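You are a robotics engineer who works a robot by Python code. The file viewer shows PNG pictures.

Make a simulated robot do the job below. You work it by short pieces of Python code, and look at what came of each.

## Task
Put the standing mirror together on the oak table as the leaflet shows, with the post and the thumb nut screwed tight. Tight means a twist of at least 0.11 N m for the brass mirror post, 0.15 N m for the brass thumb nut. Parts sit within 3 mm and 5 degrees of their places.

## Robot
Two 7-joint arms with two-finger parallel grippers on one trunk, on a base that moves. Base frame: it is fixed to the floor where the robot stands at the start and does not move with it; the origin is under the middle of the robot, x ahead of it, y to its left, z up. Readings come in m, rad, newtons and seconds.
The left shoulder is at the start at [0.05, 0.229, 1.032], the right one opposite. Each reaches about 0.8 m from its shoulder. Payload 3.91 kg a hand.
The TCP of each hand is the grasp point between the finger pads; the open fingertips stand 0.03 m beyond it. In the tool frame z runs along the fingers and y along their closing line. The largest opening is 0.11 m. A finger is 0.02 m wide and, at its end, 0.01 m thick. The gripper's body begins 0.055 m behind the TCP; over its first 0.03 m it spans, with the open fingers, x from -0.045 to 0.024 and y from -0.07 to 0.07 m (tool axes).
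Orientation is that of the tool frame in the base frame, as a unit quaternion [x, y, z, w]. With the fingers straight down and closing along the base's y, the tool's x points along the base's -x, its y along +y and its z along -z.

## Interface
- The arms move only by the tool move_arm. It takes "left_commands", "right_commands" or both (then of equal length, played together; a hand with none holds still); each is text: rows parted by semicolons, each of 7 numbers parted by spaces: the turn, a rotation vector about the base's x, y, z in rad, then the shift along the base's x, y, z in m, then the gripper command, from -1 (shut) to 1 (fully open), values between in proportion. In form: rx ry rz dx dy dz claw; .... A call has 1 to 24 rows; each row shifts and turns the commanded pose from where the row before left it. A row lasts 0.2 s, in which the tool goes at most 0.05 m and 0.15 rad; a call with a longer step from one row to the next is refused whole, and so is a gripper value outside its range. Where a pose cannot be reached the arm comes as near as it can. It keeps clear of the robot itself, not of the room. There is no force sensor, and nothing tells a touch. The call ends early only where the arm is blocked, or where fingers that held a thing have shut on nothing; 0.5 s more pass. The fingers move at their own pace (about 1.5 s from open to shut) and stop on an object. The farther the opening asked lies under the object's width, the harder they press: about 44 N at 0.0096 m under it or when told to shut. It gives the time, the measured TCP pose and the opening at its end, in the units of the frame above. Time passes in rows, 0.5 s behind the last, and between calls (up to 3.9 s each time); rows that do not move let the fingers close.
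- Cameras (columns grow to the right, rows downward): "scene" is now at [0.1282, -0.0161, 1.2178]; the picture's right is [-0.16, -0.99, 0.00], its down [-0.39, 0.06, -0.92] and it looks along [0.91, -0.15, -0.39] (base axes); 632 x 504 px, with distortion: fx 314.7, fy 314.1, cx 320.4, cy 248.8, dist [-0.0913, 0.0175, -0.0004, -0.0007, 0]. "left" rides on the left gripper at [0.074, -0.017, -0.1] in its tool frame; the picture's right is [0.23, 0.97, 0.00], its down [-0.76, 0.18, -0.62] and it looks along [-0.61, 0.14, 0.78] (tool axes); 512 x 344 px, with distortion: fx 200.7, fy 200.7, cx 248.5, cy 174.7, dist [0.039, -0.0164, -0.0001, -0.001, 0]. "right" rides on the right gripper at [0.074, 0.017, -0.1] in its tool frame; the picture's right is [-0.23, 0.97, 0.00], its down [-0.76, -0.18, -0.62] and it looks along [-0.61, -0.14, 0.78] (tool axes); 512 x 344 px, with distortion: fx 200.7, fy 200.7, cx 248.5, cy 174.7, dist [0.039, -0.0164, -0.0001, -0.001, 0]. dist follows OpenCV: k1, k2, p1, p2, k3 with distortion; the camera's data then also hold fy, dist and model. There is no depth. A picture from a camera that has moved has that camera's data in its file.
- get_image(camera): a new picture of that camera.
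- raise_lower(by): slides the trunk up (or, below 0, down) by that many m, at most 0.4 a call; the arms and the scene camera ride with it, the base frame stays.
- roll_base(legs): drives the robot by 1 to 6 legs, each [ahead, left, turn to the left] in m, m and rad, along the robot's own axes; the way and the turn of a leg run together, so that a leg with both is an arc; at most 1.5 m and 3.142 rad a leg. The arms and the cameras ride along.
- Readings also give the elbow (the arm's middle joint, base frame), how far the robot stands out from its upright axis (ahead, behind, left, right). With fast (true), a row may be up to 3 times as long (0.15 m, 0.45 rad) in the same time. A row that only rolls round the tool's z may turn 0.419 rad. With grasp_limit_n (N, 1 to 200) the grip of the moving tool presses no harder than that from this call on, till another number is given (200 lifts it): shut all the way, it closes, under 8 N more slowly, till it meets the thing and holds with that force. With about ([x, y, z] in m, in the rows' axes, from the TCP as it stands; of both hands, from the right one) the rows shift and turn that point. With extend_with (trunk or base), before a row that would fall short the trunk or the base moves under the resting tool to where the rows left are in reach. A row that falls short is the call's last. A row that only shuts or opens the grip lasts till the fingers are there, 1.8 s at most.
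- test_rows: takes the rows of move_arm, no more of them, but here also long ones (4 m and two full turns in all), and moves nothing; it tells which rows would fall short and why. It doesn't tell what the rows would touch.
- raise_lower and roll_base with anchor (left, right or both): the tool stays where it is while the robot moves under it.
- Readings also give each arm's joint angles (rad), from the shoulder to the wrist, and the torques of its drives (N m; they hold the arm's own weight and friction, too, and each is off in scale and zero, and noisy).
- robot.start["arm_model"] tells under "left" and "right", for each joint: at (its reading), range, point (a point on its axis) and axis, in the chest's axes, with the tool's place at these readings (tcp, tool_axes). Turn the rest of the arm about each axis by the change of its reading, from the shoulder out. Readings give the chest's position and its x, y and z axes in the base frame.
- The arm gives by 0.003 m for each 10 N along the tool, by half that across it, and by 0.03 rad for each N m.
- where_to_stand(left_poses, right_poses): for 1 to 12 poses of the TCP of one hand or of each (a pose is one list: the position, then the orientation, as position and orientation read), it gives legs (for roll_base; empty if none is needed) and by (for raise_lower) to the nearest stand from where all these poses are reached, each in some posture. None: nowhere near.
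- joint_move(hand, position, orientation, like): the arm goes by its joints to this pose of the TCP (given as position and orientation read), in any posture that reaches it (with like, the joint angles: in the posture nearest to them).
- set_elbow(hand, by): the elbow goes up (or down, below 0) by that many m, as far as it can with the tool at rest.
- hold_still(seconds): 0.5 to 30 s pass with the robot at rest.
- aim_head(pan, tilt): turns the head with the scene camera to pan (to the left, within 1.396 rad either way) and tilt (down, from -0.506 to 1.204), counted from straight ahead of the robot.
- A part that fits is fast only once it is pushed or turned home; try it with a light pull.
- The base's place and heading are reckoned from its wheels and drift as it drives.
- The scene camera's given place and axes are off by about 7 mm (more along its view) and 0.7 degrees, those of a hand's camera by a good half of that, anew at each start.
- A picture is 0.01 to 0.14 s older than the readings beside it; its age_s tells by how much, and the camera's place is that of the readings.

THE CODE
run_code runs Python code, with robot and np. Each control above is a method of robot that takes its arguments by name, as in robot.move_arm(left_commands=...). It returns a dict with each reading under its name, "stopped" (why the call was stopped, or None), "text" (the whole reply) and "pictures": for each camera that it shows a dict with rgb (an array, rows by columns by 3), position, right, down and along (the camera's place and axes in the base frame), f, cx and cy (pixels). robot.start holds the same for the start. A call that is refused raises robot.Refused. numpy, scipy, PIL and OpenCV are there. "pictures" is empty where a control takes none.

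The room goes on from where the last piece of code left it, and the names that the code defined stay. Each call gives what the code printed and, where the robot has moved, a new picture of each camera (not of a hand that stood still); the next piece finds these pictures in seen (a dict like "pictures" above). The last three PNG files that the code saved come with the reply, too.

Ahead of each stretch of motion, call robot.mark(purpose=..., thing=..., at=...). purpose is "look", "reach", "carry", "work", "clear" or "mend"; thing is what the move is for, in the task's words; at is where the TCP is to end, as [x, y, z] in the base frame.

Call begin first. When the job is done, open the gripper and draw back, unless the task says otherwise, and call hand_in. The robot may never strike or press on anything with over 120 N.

Request:
begin()

```text
The code runs in /workdir/runs/start0.
time_s: 0.0
left_position: [0.5189, 0.1569, 1.0679]
left_orientation: [0.0, 1.0, -0.001, 0.001]
left_finger_gap: 0.1101
left_joint angles: [1.948, 0.452, -1.442, 1.211, -1.34, 1.958, -2.313]
left_joint torques: [13.13, -1.56, 4.83, -0.64, -0.14, -0.07, 0.26]
left_elbow: [0.3159, 0.3464, 1.14]
right_position: [0.3747, -0.1838, 1.0487]
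right_orientation: [0.0, 1.0, -0.001, -0.001]
right_finger_gap: 0.11
right_joint angles: [1.857, 0.775, -1.216, 1.901, -1.164, 2.011, -1.887]
right_joint torques: [11.2, -0.67, 5.9, -3.04, -0.05, 0.0, 0.07]
right_elbow: [0.2731, -0.4293, 1.1042]
trunk travel left (down, up): [-0.252, 0.251]
robot x, y, heading: [0.0002, 0.0015, 0.006]
stands out: [0.565, 0.295, 0.413, 0.5]
chest position: [-0.0006, -0.0002, 1.0326]
chest axes: [[1.0, 0.0, 0.0], [0.0, 1.0, 0.0], [0.0, 0.0, 1.0]]
head pan, tilt: [-0.161, 0.403]
at 0 s; pictures: scene, right, left
```

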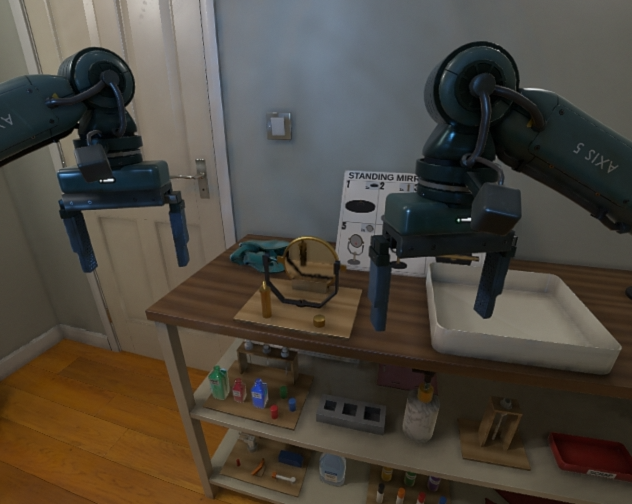

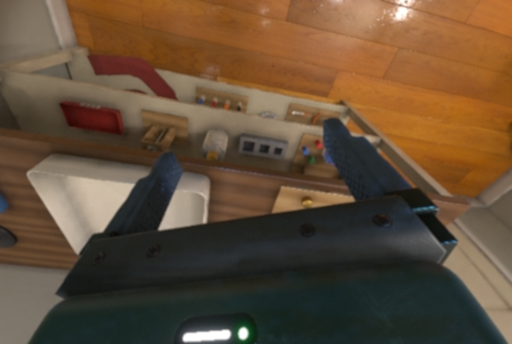

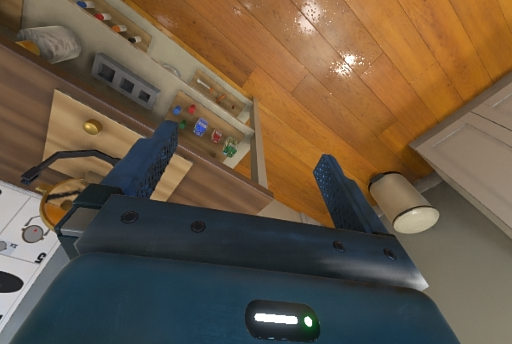

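```python
import numpy as np, cv2, json
from PIL import Image
s=robot.start
print(s.keys())
print(s['arm_model'])
for k,p in s['pictures'].items():
    print(k,{a:(b if a!='rgb' else b.shape) for a,b in p.items()})
p=s['pictures']['scene']
im=Image.fromarray(p['rgb'])
im.crop((220,150,500,360)).resize((1400,1050),Image.BICUBIC).save('a.png')
print([m for m in dir(robot) if not m.startswith('_')])
```

```text
dict_keys(['stopped', 'text', 'time_s', 'left_position', 'left_orientation', 'left_finger_gap', 'left_joint angles', 'left_joint torques', 'left_elbow', 'right_position', 'right_orientation', 'right_finger_gap', 'right_joint angles', 'right_joint torques', 'right_elbow', 'trunk travel left (down, up)', 'robot x, y, heading', 'stands out', 'chest position', 'chest axes', 'head pan, tilt', 'pictures', 'arm_model'])
{'left': {'at': [1.94849, 0.45169, -1.44094, 1.21196, -1.34059, 1.95843, -2.31274], 'range': [[-1.15192, 2.96706], [-0.40143, 2.56563], [-2.56563, 2.56563], [0.03491, 2.51327], [-2.86234, 2.86234], [-2.00713, 2.00713], [-3.00197, 3.00197]], 'point': [[0.05, 0.1646, 0.0], [0.05, 0.229, 0.0], [0.1278, 0.2696, 0.0309], [0.3163, 0.3465, 0.1085], [0.3896, 0.2954, 0.1491], [0.5172, 0.1563, 0.2264], [0.5173, 0.1563, 0.1714]], 'axis': [[0.0, -1.0, 0.0], [-0.3689, 0.0, 0.9295], [-0.8363, -0.4365, -0.3319], [0.4183, -0.1166, -0.9008], [-0.6256, 0.682, -0.3788], [0.7366, 0.6763, 0.0012], [-0.0014, -0.0002, 1.0]], 'slides': [False, False, False, False, False, False, False], 'tcp': [0.5174, 0.1563, 0.0364], 'tool_axes': [[-1.0, -0.0008, -0.0014], [-0.0008, 1.0, 0.0002], [0.0014, 0.0002, -1.0]]}, 'right': {'at': [1.85616, 0.7744, -1.21597, 1.89997, -1.16431, 2.00992, -1.88653], 'range': [[-1.15192, 2.96706], [-0.40143, 2.56563], [-2.56563, 2.56563], [0.03491, 2.51327], [-2.86234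, 2.86234], [-2.00713, 2.00713], [-3.00197, 3.00197]], 'point': [[0.05, -0.1646, 0.0], [0.05, -0.229, 0.0], [0.1138, -0.294, 0.0187], [0.2733, -0.4324, 0.0728], [0.3167, -0.3587, 0.1207], [0.374, -0.1832, 0.2075], [0.374, -0.1832, 0.1525]], 'axis': [[0.0, -1.0, 0.0], [0.2816, 0.0, -0.9595], [0.6859, -0.6993, 0.2013], [-0.4972, -0.2484, 0.8313], [0.2811, 0.8603, 0.4252], [-0.9505, 0.3106, -0.0001], [0.0001, 0.0, -1.0]], 'slides': [False, False, False, False, False, False, False], 'tcp': [0.374, -0.1832, 0.0175], 'tool_axes': [[-1.0, 0.0001, -0.0001], [0.0001, 1.0, 0.0], [0.0001, 0.0, -1.0]]}}
scene {'position': array([ 0.1282, -0.0161,  1.2178]), 'right': array([-0.1605, -0.987 ,  0.    ]), 'down': array([-0.3869,  0.0629, -0.92  ]), 'along': array([ 0.908 , -0.1477, -0.392 ]), 'f': 314.7, 'cx': 320.4, 'cy': 248.8, 'fy': 314.1, 'dist': array([-0.0913,  0.0175, -0.0004, -0.0007,  0.    ]), 'model': 'radial', 'age_s': 0.038, 'rgb': (504, 632, 3)}
right {'position': array([ 0.2996, -0.1672,  1.1499]), 'right': array([0.2275, 0.9737, 0.0015]), 'down': array([ 0.7611, -0.1787,  0.6235]), 'along': array([ 0.6073, -0.1407, -0.7818]), 'f': 200.7, 'cx': 248.5, 'cy': 174.7, 'fy': 200.7, 'dist': array([ 0.039 , -0.0164, -0.0001, -0.001 ,  0.    ]), 'model': 'radial', 'age_s': 0.031, 'rgb': (344, 512, 3)}
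left {'position': array([0.4438, 0.1393, 1.1684]), 'right': array([-2.278e-01,  9.737e-01,  3.000e-04]), 'down': array([0.7609, 0.1779, 0.6239]), 'along': array([ 0.6075,  0.1424, -0.7815]), 'f': 200.7, 'cx': 248.5, 'cy': 174.7, 'fy': 200.7, 'dist': array([ 0.039 , -0.0164, -0.0001, -0.001 ,  0.    ]), 'model': 'radial', 'age_s': 0.034, 'rgb': (344, 512, 3)}
['Refused', 'start']
at 0 s; pictures: a.png
```

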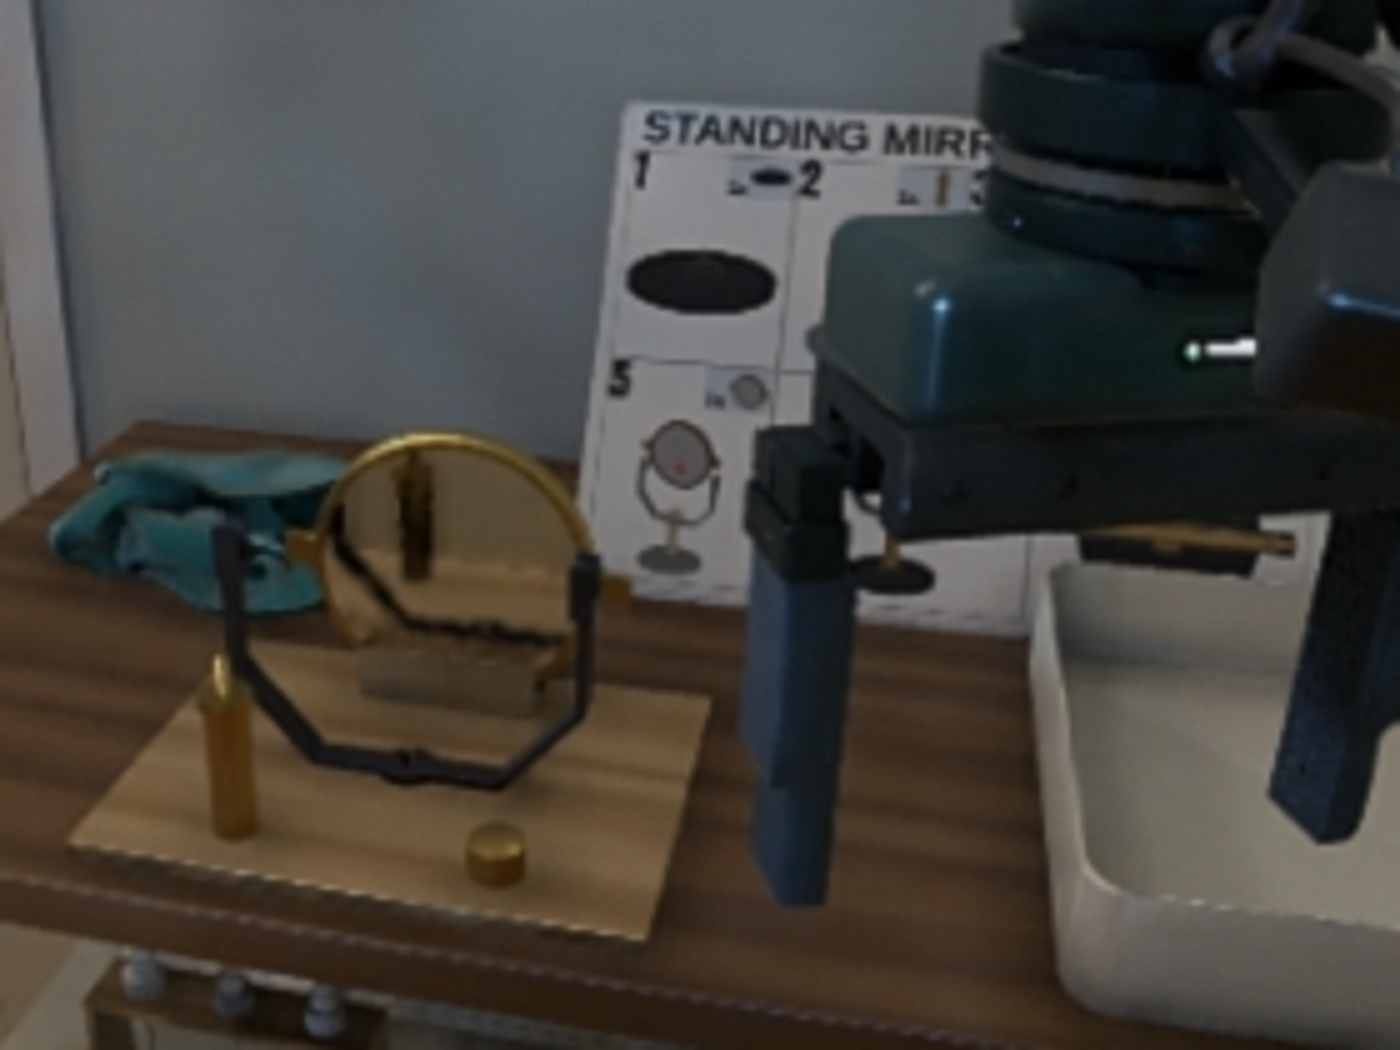

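```python
for k in ['left','right']:
    Image.fromarray(s['pictures'][k]['rgb']).resize((1536,1032),Image.BICUBIC).save(k+'.png')
Image.fromarray(s['pictures']['scene']['rgb']).resize((1580,1260),Image.BICUBIC).save('a.png')
```

```text
at 0 s; pictures: left.png, right.png, a.png
```

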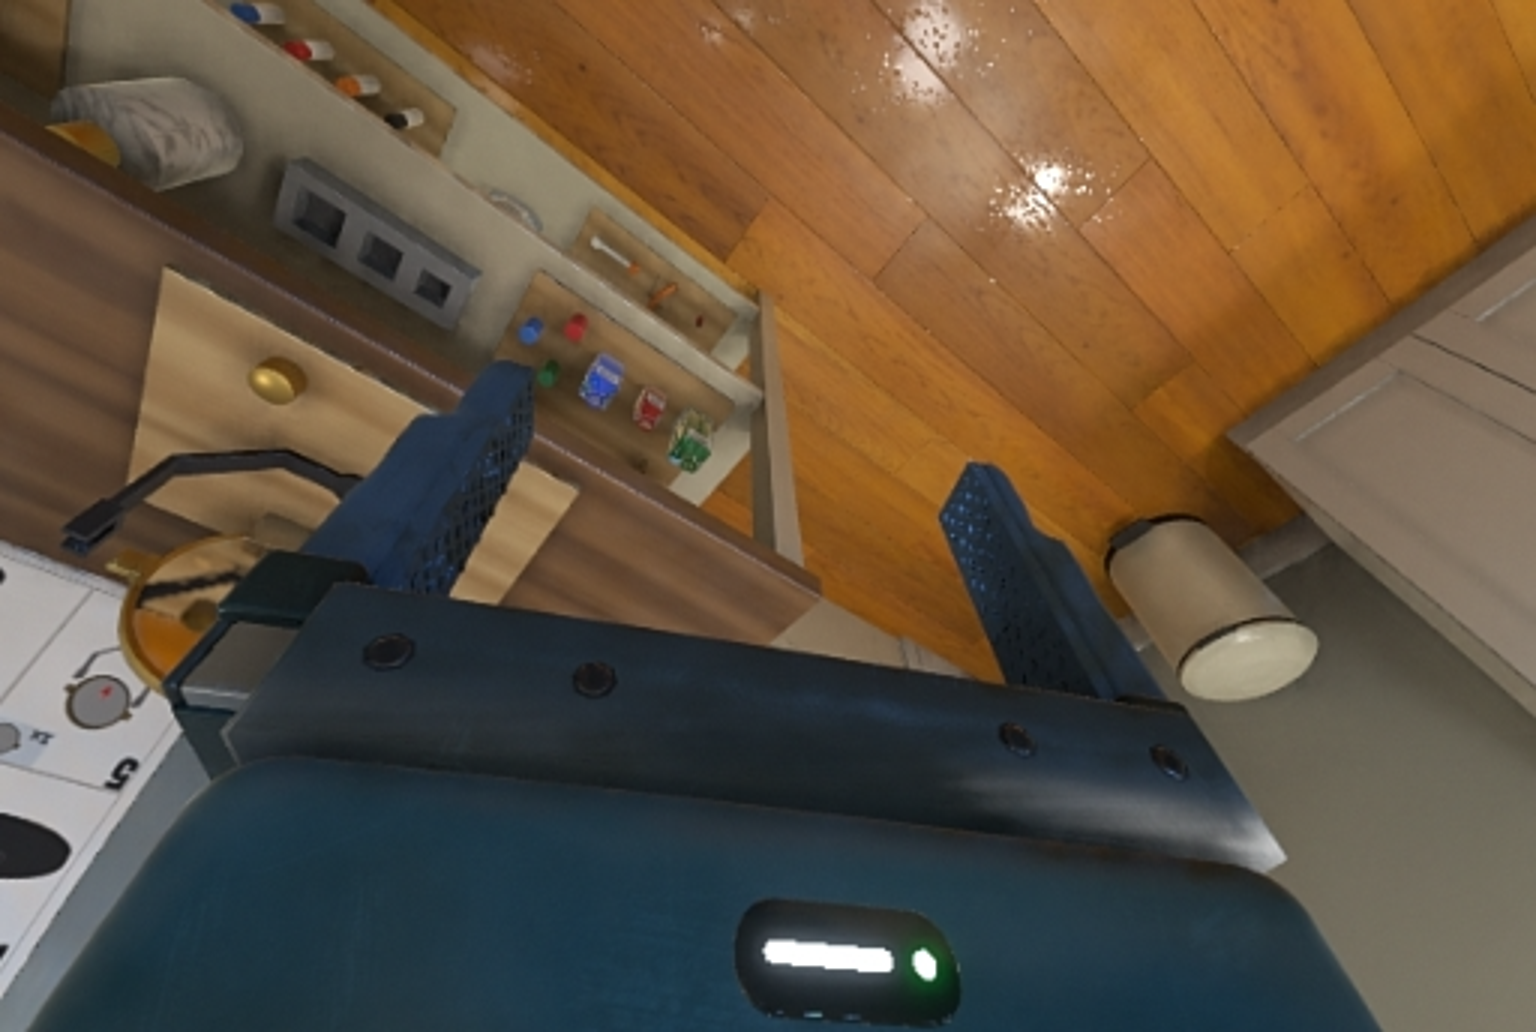

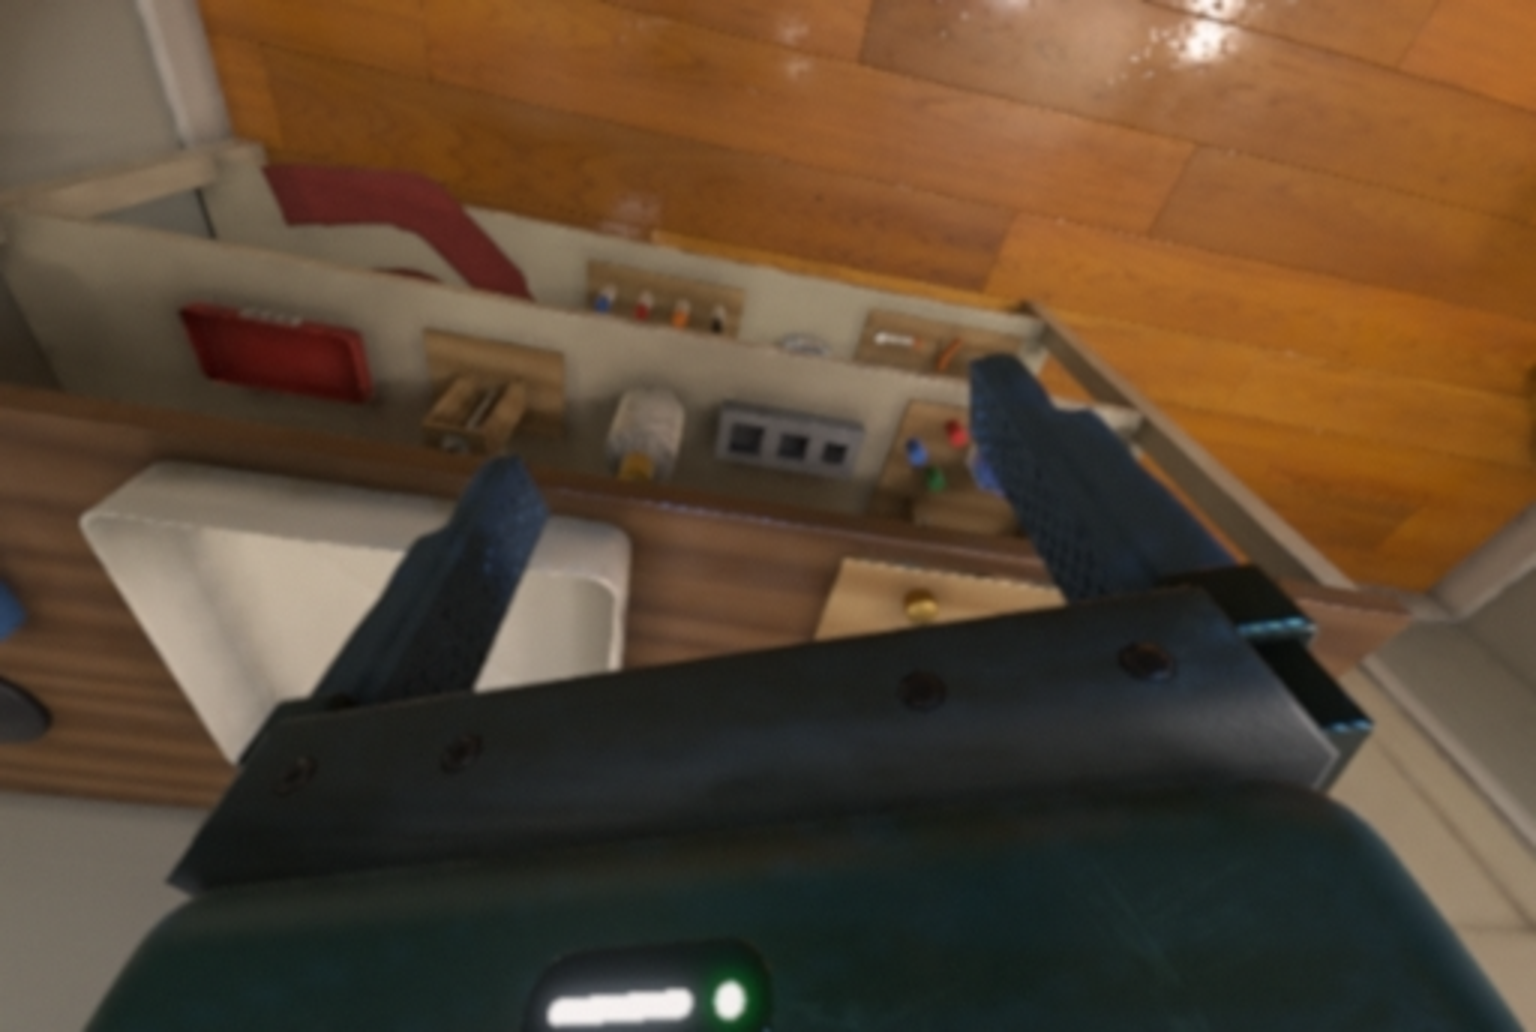

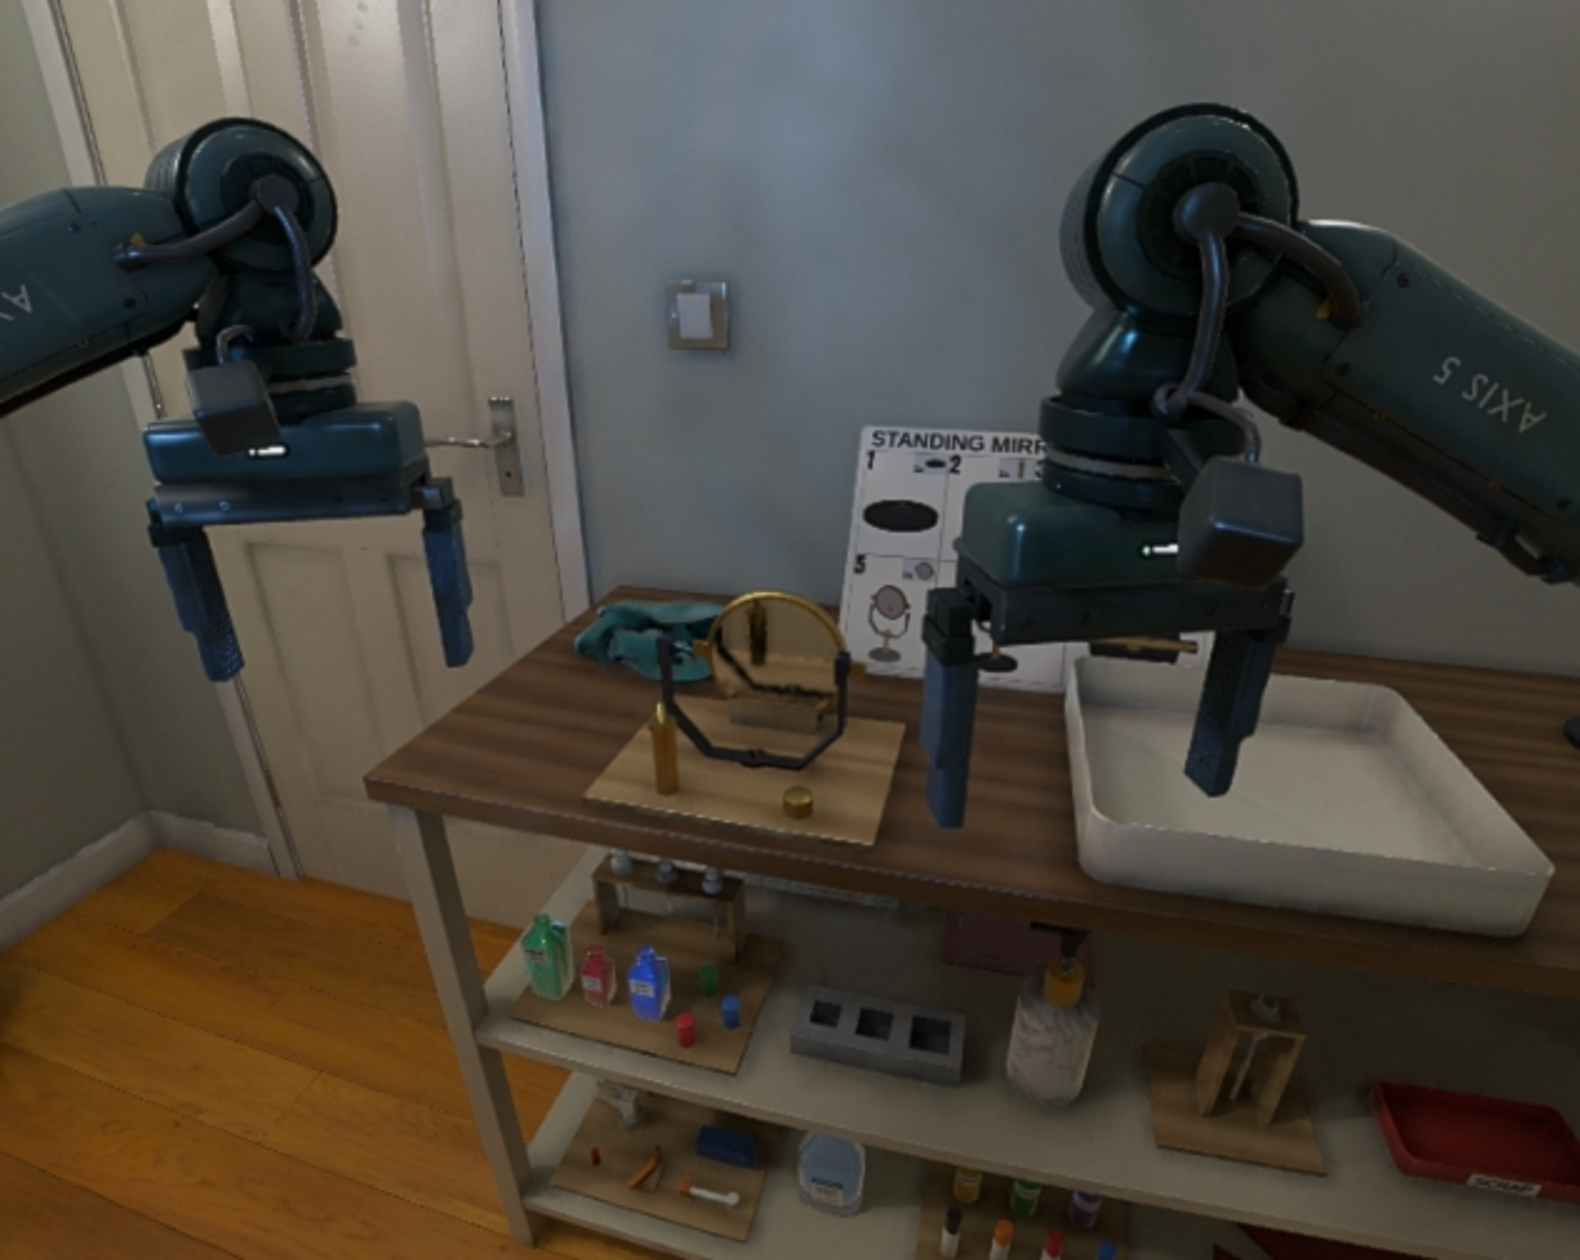

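```python
from scipy.spatial.transform import Rotation as R
from scipy.optimize import least_squares
np.set_printoptions(precision=4,suppress=True,linewidth=160)
def Kof(p): return np.array([[p['f'],0,p['cx']],[0,p.get('fy',p['f']),p['cy']],[0,0,1.]])
def Rof(p):
    M=np.array([p['right'],p['down'],p['along']],float).T
    U,_,Vt=np.linalg.svd(M); return U@Vt
def ray(p,u,v):
    x=cv2.undistortPointsIter(np.array([[[u,v]]],float),Kof(p),np.array(p['dist'],float),None,None,(cv2.TERM_CRITERIA_COUNT|cv2.TERM_CRITERIA_EPS,100,1e-9))[0,0]
    d=Rof(p)@np.array([x[0],x[1],1.]); return np.array(p['position'],float),d/np.linalg.norm(d)
def proj(p,X):
    X=np.atleast_2d(np.array(X,float)); c=(X-p['position'])@Rof(p)
    uv,_=cv2.projectPoints(c,np.zeros(3),np.zeros(3),Kof(p),np.array(p['dist'],float)); return uv[:,0]
def tri(obs):
    A=np.zeros((3,3));b=np.zeros(3);rs=[ray(*o) for o in obs]
    for o,d in rs:
        M=np.eye(3)-np.outer(d,d);A+=M;b+=M@o
    X=np.linalg.solve(A,b)
    return X,[round(float(np.linalg.norm(np.cross(X-o,d))),4) for o,d in rs]
def onz(p,u,v,z):
    o,d=ray(p,u,v); return o+d*(z-o[2])/d[2]
def crop(p,box,sc,name,gain=1.0,pts=None,grid=0):
    x0,y0,x1,y1=box
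    a=p['rgb'] if isinstance(p,dict) else p
    im=np.array(Image.fromarray(a).crop(box).resize((int((x1-x0)*sc),int((y1-y0)*sc)),Image.BICUBIC)).astype(float)
    im=np.clip(255*(im/255)**(1/gain),0,255).astype(np.uint8).copy()
    if grid:
        for x in range((x0//grid+1)*grid,x1,grid):
            X=int((x+.5-x0)*sc); cv2.line(im,(X,0),(X,10),(255,255,0),1); cv2.putText(im,str(x),(X-12,24),0,0.42,(255,255,0),1)
            for y in range((y0//grid+1)*grid,y1,grid):
                cv2.circle(im,(X,int((y+.5-y0)*sc)),1,(0,255,255),-1)
        for y in range((y0//grid+1)*grid,y1,grid):
            Y=int((y+.5-y0)*sc); cv2.line(im,(0,Y),(10,Y),(255,255,0),1); cv2.putText(im,str(y),(12,Y+4),0,0.42,(255,255,0),1)
    if pts is not None:
        for u,v in pts:
            if abs(u)<5000 and abs(v)<5000: cv2.circle(im,(int(round((u+.5-x0)*sc)),int(round((v+.5-y0)*sc))),2 if len(pts)<40 else 1,(255,0,0),-1)
    Image.fromarray(im).save(name)
S0,L0,R0=[s['pictures'][k] for k in ['scene','left','right']]
def f25(x,y): return (x/2.5-.5,y/2.5-.5)
def f3(x,y): return (x/3-.5,y/3-.5)
print('board FR',tri([(S0,*f25(875,845)),(L0,*f3(165,267)),(R0,*f3(843,559))]))
print('board FL',tri([(S0,*f25(585,797)),(L0,*f3(579,488))]))
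print('table FL',tri([(S0,*f25(364,777)),(L0,*f3(821,597))]))
print('nut',tri([(S0,*f25(798,796)),(L0,*f3(272,384)),(R0,*f3(921,608))]))
```

```text
board FR (array([ 0.6232, -0.1611,  0.8001]), [0.0052, 0.0015, 0.0043])
board FL (array([0.7124, 0.0794, 0.8148]), [0.0002, 0.0002])
table FL (array([0.7809, 0.2857, 0.81  ]), [0.0037, 0.0037])
nut (array([ 0.6759, -0.1072,  0.8169]), [0.0066, 0.0014, 0.0054])
at 0 s; pictures: none, as the robot has not moved
```

```python
for n,xy in dict(tFL=(364,777),tF2=(1000,884),tF3=(1570,980),tBL=(617,586),tB2=(1570,672),disc=(1575,735),trayFL=(1090,880),trayFR=(1525,935),post=(667,790),yoke=(752,762),holder=(775,728),leafL=(845,672),leafM=(1060,692)).items():
    print(n,onz(S0,*f25(*xy),0.807))
robot.mark(purpose="look",thing="parts of the standing mirror on the oak table",at=[0.3747,-0.1838,1.0487])
r=robot.aim_head(pan=-0.85,tilt=0.45)
print(r['text'])
```

```text
tFL [0.7835 0.291  0.807 ]
tF2 [ 0.5587 -0.2376  0.807 ]
tF3 [ 0.3875 -0.5844  0.807 ]
tBL [1.2662 0.0816 0.807 ]
tB2 [ 0.7703 -1.0952  0.807 ]
disc [ 0.6462 -0.9352  0.807 ]
trayFL [ 0.5499 -0.3074  0.807 ]
trayFR [ 0.4281 -0.5936  0.807 ]
post [0.7235 0.0094 0.807 ]
yoke [ 0.757  -0.0703  0.807 ]
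holder [ 0.8158 -0.0999  0.807 ]
leafL [ 0.9287 -0.1967  0.807 ]
leafM [ 0.8402 -0.4232  0.807 ]
time_s: 1.5
left_position: [0.5189, 0.1569, 1.0679]
left_orientation: [0.0, 1.0, -0.001, 0.001]
left_finger_gap: 0.1101
left_joint angles: [1.948, 0.452, -1.442, 1.211, -1.34, 1.958, -2.313]
left_joint torques: [12.85, -1.25, 4.54, -0.62, -0.08, -0.06, 0.3]
left_elbow: [0.3159, 0.3464, 1.14]
right_position: [0.3747, -0.1838, 1.0487]
right_orientation: [0.0, 1.0, -0.001, -0.001]
right_finger_gap: 0.11
right_joint angles: [1.857, 0.775, -1.216, 1.901, -1.164, 2.011, -1.887]
right_joint torques: [10.93, -0.61, 6.04, -2.87, 0.02, 0.09, 0.06]
right_elbow: [0.2731, -0.4293, 1.1042]
trunk travel left (down, up): [-0.252, 0.251]
robot x, y, heading: [0.0002, 0.0015, 0.006]
stands out: [0.565, 0.295, 0.413, 0.5]
chest position: [-0.0006, -0.0002, 1.0326]
chest axes: [[1.0, 0.0, 0.0], [0.0, 1.0, 0.0], [0.0, 0.0, 1.0]]
head pan, tilt: [-0.85, 0.45]
at 1 s; pictures: scene
```

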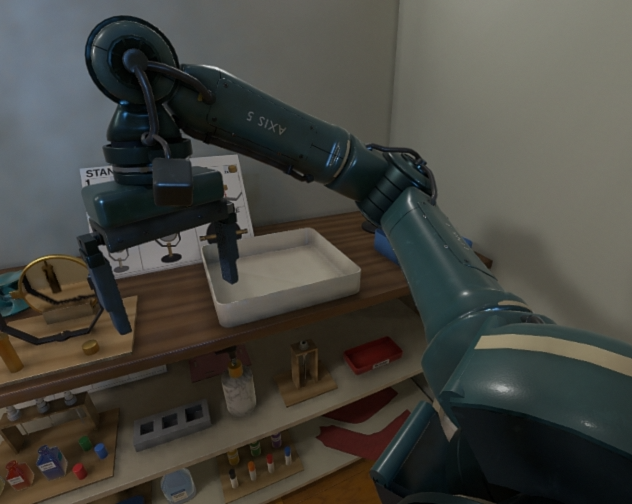

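```python
S1=seen['scene']
crop(S1,(60,130,300,350),5,'a.png',1.3)
crop(S1,(290,170,510,330),6,'b.png',1.5)
```

```text
at 1 s; pictures: a.png, b.png
```

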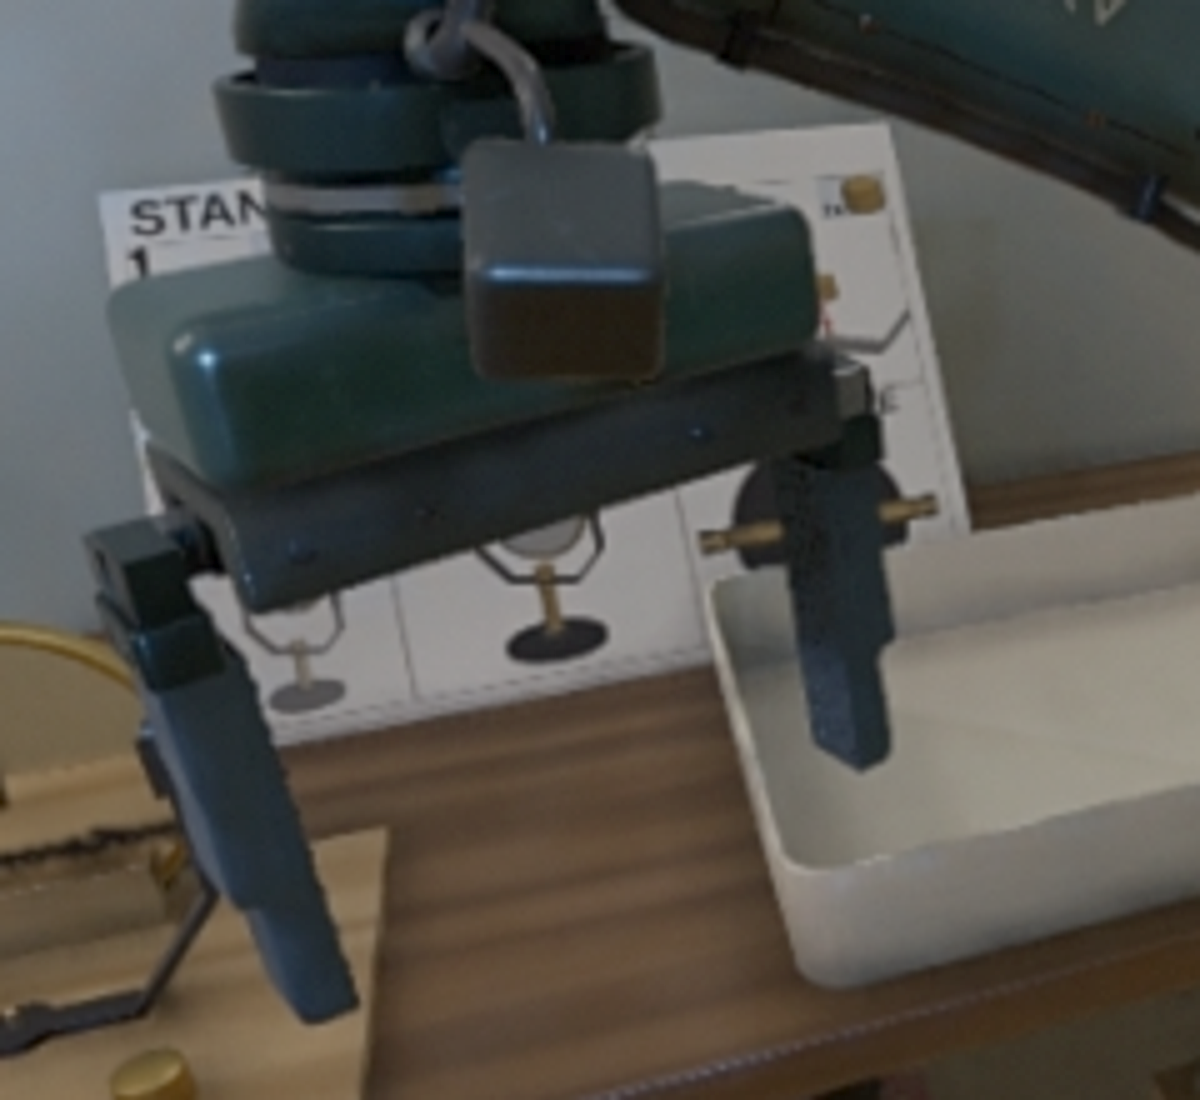

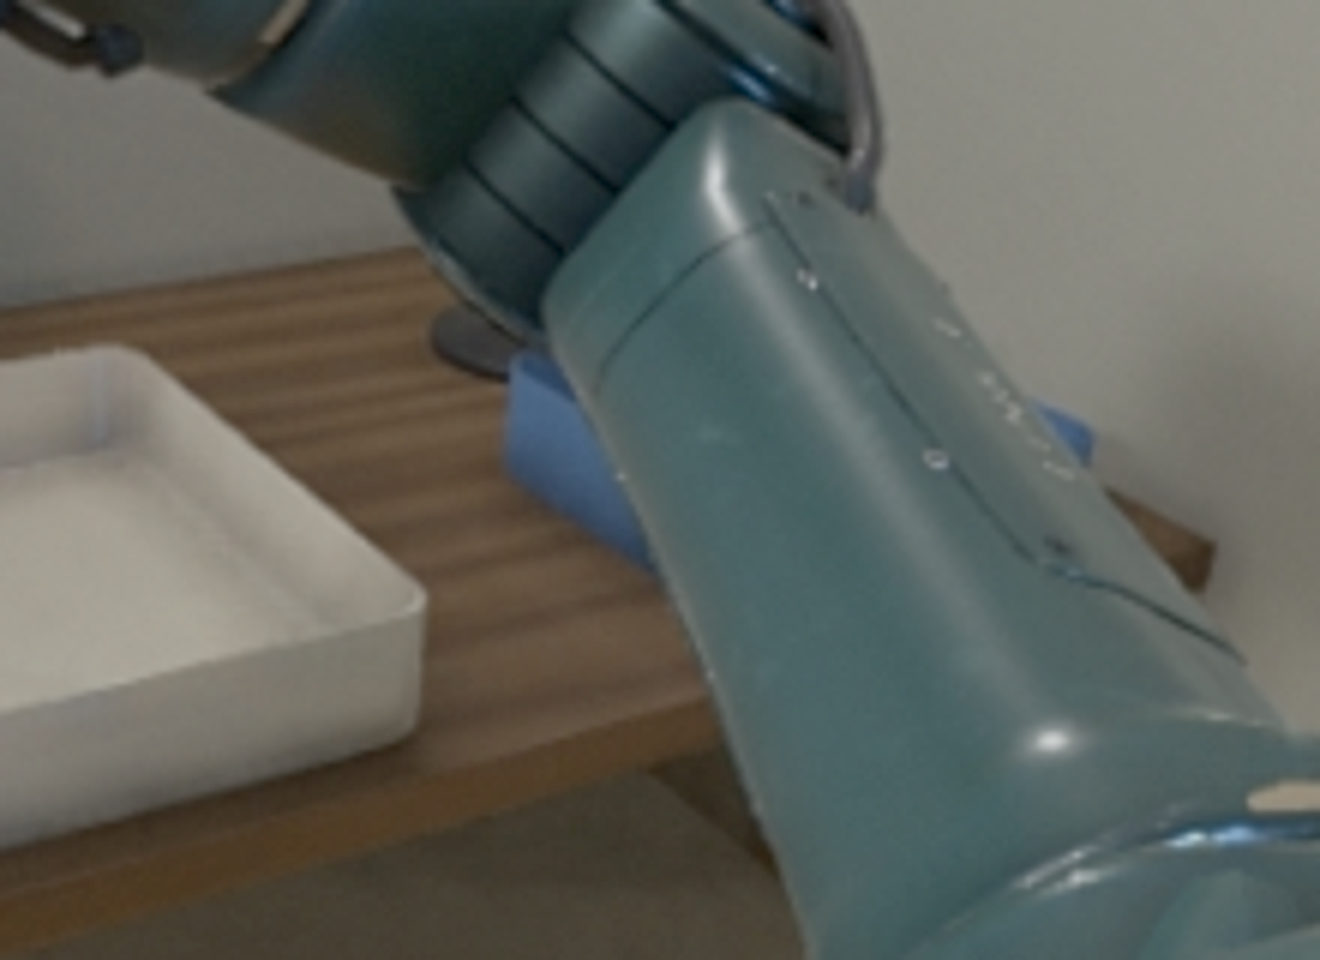

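```python
th=-0.424
n_=np.array([np.cos(th),np.sin(th),0]); l_=np.array([-np.sin(th),np.cos(th),0])
def ab(X): return np.array([X@n_,X@l_,X[2]])
def xy(a,b,z=0): return a*n_+b*l_+np.array([0,0,z])
def fb(x,y): return (290+x/6-.5,170+y/6-.5)
for n,q in dict(tFR=(1215,545),tFmid=(715,678),tF0=(0,900),discL=(430,345),discF=(500,378),binBL=(505,470),binL=(655,570),trayFR=(410,745),tB=(410,245),tB0=(0,308)).items():
    print(n,ab(onz(S1,*fb(*q),0.807)))
for uv in [(399,5),(391,130)]:
    o,d=ray(S1,*uv); t=(1.15-o@n_)/(d@n_); print('corner',ab(o+t*d))
# floor points in right cam: wall skirting, table leg feet
for n,q in dict(skirt0=(197,0),skirt1=(232,135),legR=(265,160),legL=(1025,303),shelf0=(470,208),shelf1=(1000,310)).items():
    print(n,ab(onz(R0,*f3(*q),0.0)))
for n,q in dict(disc1=(52,718),disc2=(0,678),disc3=(0,742),bin=(25,612)).items():
    print(n,ab(onz(R0,*f3(*q),0.81)))
print(ab(tri([(S0,*f25(862,425)),(S1,60+100/5-.5,130+192/5-.5)])[0]))
```

```text
tFR [ 0.6125 -0.7877  0.807 ]
tFmid [ 0.6201 -0.4947  0.807 ]
tF0 [ 0.6071 -0.1828  0.807 ]
discL [ 0.9822 -0.5778  0.807 ]
discF [ 0.9237 -0.5877  0.807 ]
binBL [ 0.8222 -0.5247  0.807 ]
binL [ 0.7056 -0.529   0.807 ]
trayFR [ 0.6307 -0.3569  0.807 ]
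tB [ 1.1419 -0.6588  0.807 ]
tB0 [ 1.1422 -0.3714  0.807 ]
corner [ 1.15   -0.7896  1.519 ]
corner [ 1.15   -0.794   1.1089]
skirt0 [ 0.455  -0.7994  0.    ]
skirt1 [ 0.6221 -0.8017  0.    ]
legR [ 0.6486 -0.7609  0.    ]
legL [ 0.6181  0.558  -0.    ]
shelf0 [ 0.6543 -0.4452  0.    ]
shelf1 [0.6388 0.5181 0.    ]
disc1 [ 0.9583 -0.5688  0.81  ]
disc2 [ 0.901  -0.5848  0.81  ]
disc3 [ 1.0135 -0.6398  0.81  ]
bin [ 0.8032 -0.5193  0.81  ]
[1.2069 0.2439 1.0482]
at 1 s; pictures: none, as the robot has not moved
```

```python
robot.mark(purpose="look",thing="leaflet and mirror base",at=[0.3747,-0.1838,1.2687])
r=robot.raise_lower(by=0.22)
print(r['text'])
```

```text
time_s: 4.8
left_position: [0.5171, 0.1567, 1.2876]
left_orientation: [0.0, 1.0, -0.001, 0.001]
left_finger_gap: 0.1101
left_joint angles: [1.951, 0.452, -1.445, 1.211, -1.339, 1.957, -2.314]
left_joint torques: [13.3, -2.12, 5.11, -1.01, -0.09, 0.04, 0.24]
left_elbow: [0.316, 0.3476, 1.3598]
right_position: [0.3739, -0.1835, 1.2694]
right_orientation: [0.0, 1.0, -0.001, -0.001]
right_finger_gap: 0.11
right_joint angles: [1.855, 0.775, -1.215, 1.901, -1.164, 2.011, -1.887]
right_joint torques: [11.24, -1.42, 6.23, -3.37, 0.09, 0.1, 0.07]
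right_elbow: [0.2714, -0.4313, 1.3246]
trunk travel left (down, up): [-0.472, 0.031]
robot x, y, heading: [0.0002, 0.0015, 0.006]
stands out: [0.566, 0.295, 0.413, 0.5]
chest position: [0.0, 0.0004, 1.2507]
chest axes: [[1.0, 0.0, -0.0001], [0.0, 1.0, 0.0], [0.0001, 0.0, 1.0]]
head pan, tilt: [-0.85, 0.45]
at 5 s; pictures: scene, right, left
```

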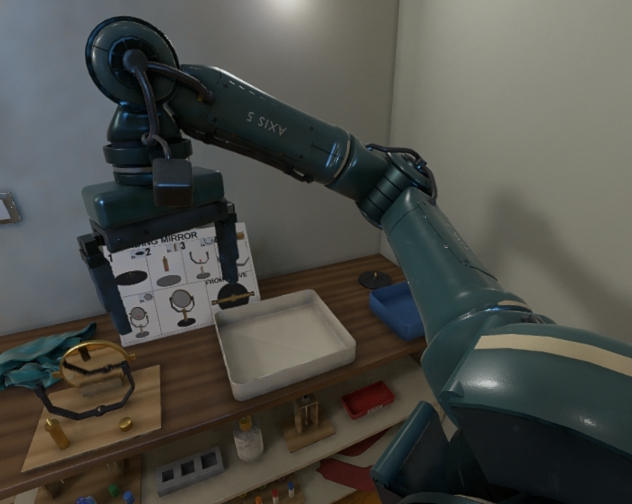

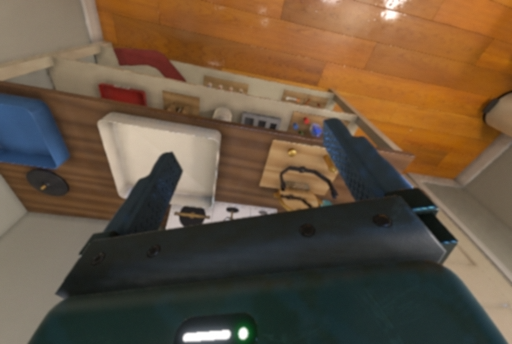

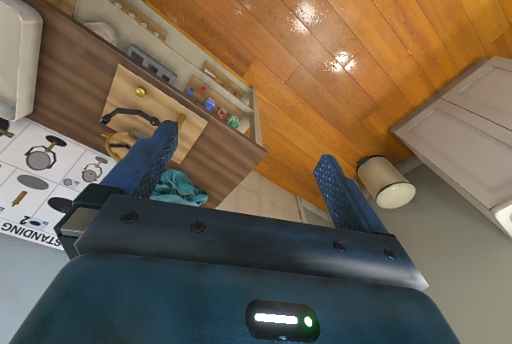

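```python
S2,L2,R2=seen['scene'],seen['left'],seen['right']
def avg(cam,n=6):
    ps=[robot.get_image(camera=cam) for _ in range(n)]
    ps=[q['pictures'][cam] if 'pictures' in q else q for q in ps]
    p=dict(ps[0]); p['rgb']=np.mean([q['rgb'].astype(float) for q in ps],0).round().astype(np.uint8)
    for k in ['position','right','down','along']: p[k]=np.mean([q[k] for q in ps],0)
    return p
S2=avg('scene',4)
crop(S2,(95,210,275,355),8,'a.png',1.2)
crop(S2,(345,250,445,350),12,'b.png',1.6,grid=10)
crop(R2,(0,80,130,220),8,'c.png',1.6,grid=10)
```

```text
at 5 s; pictures: a.png, b.png, c.png
```

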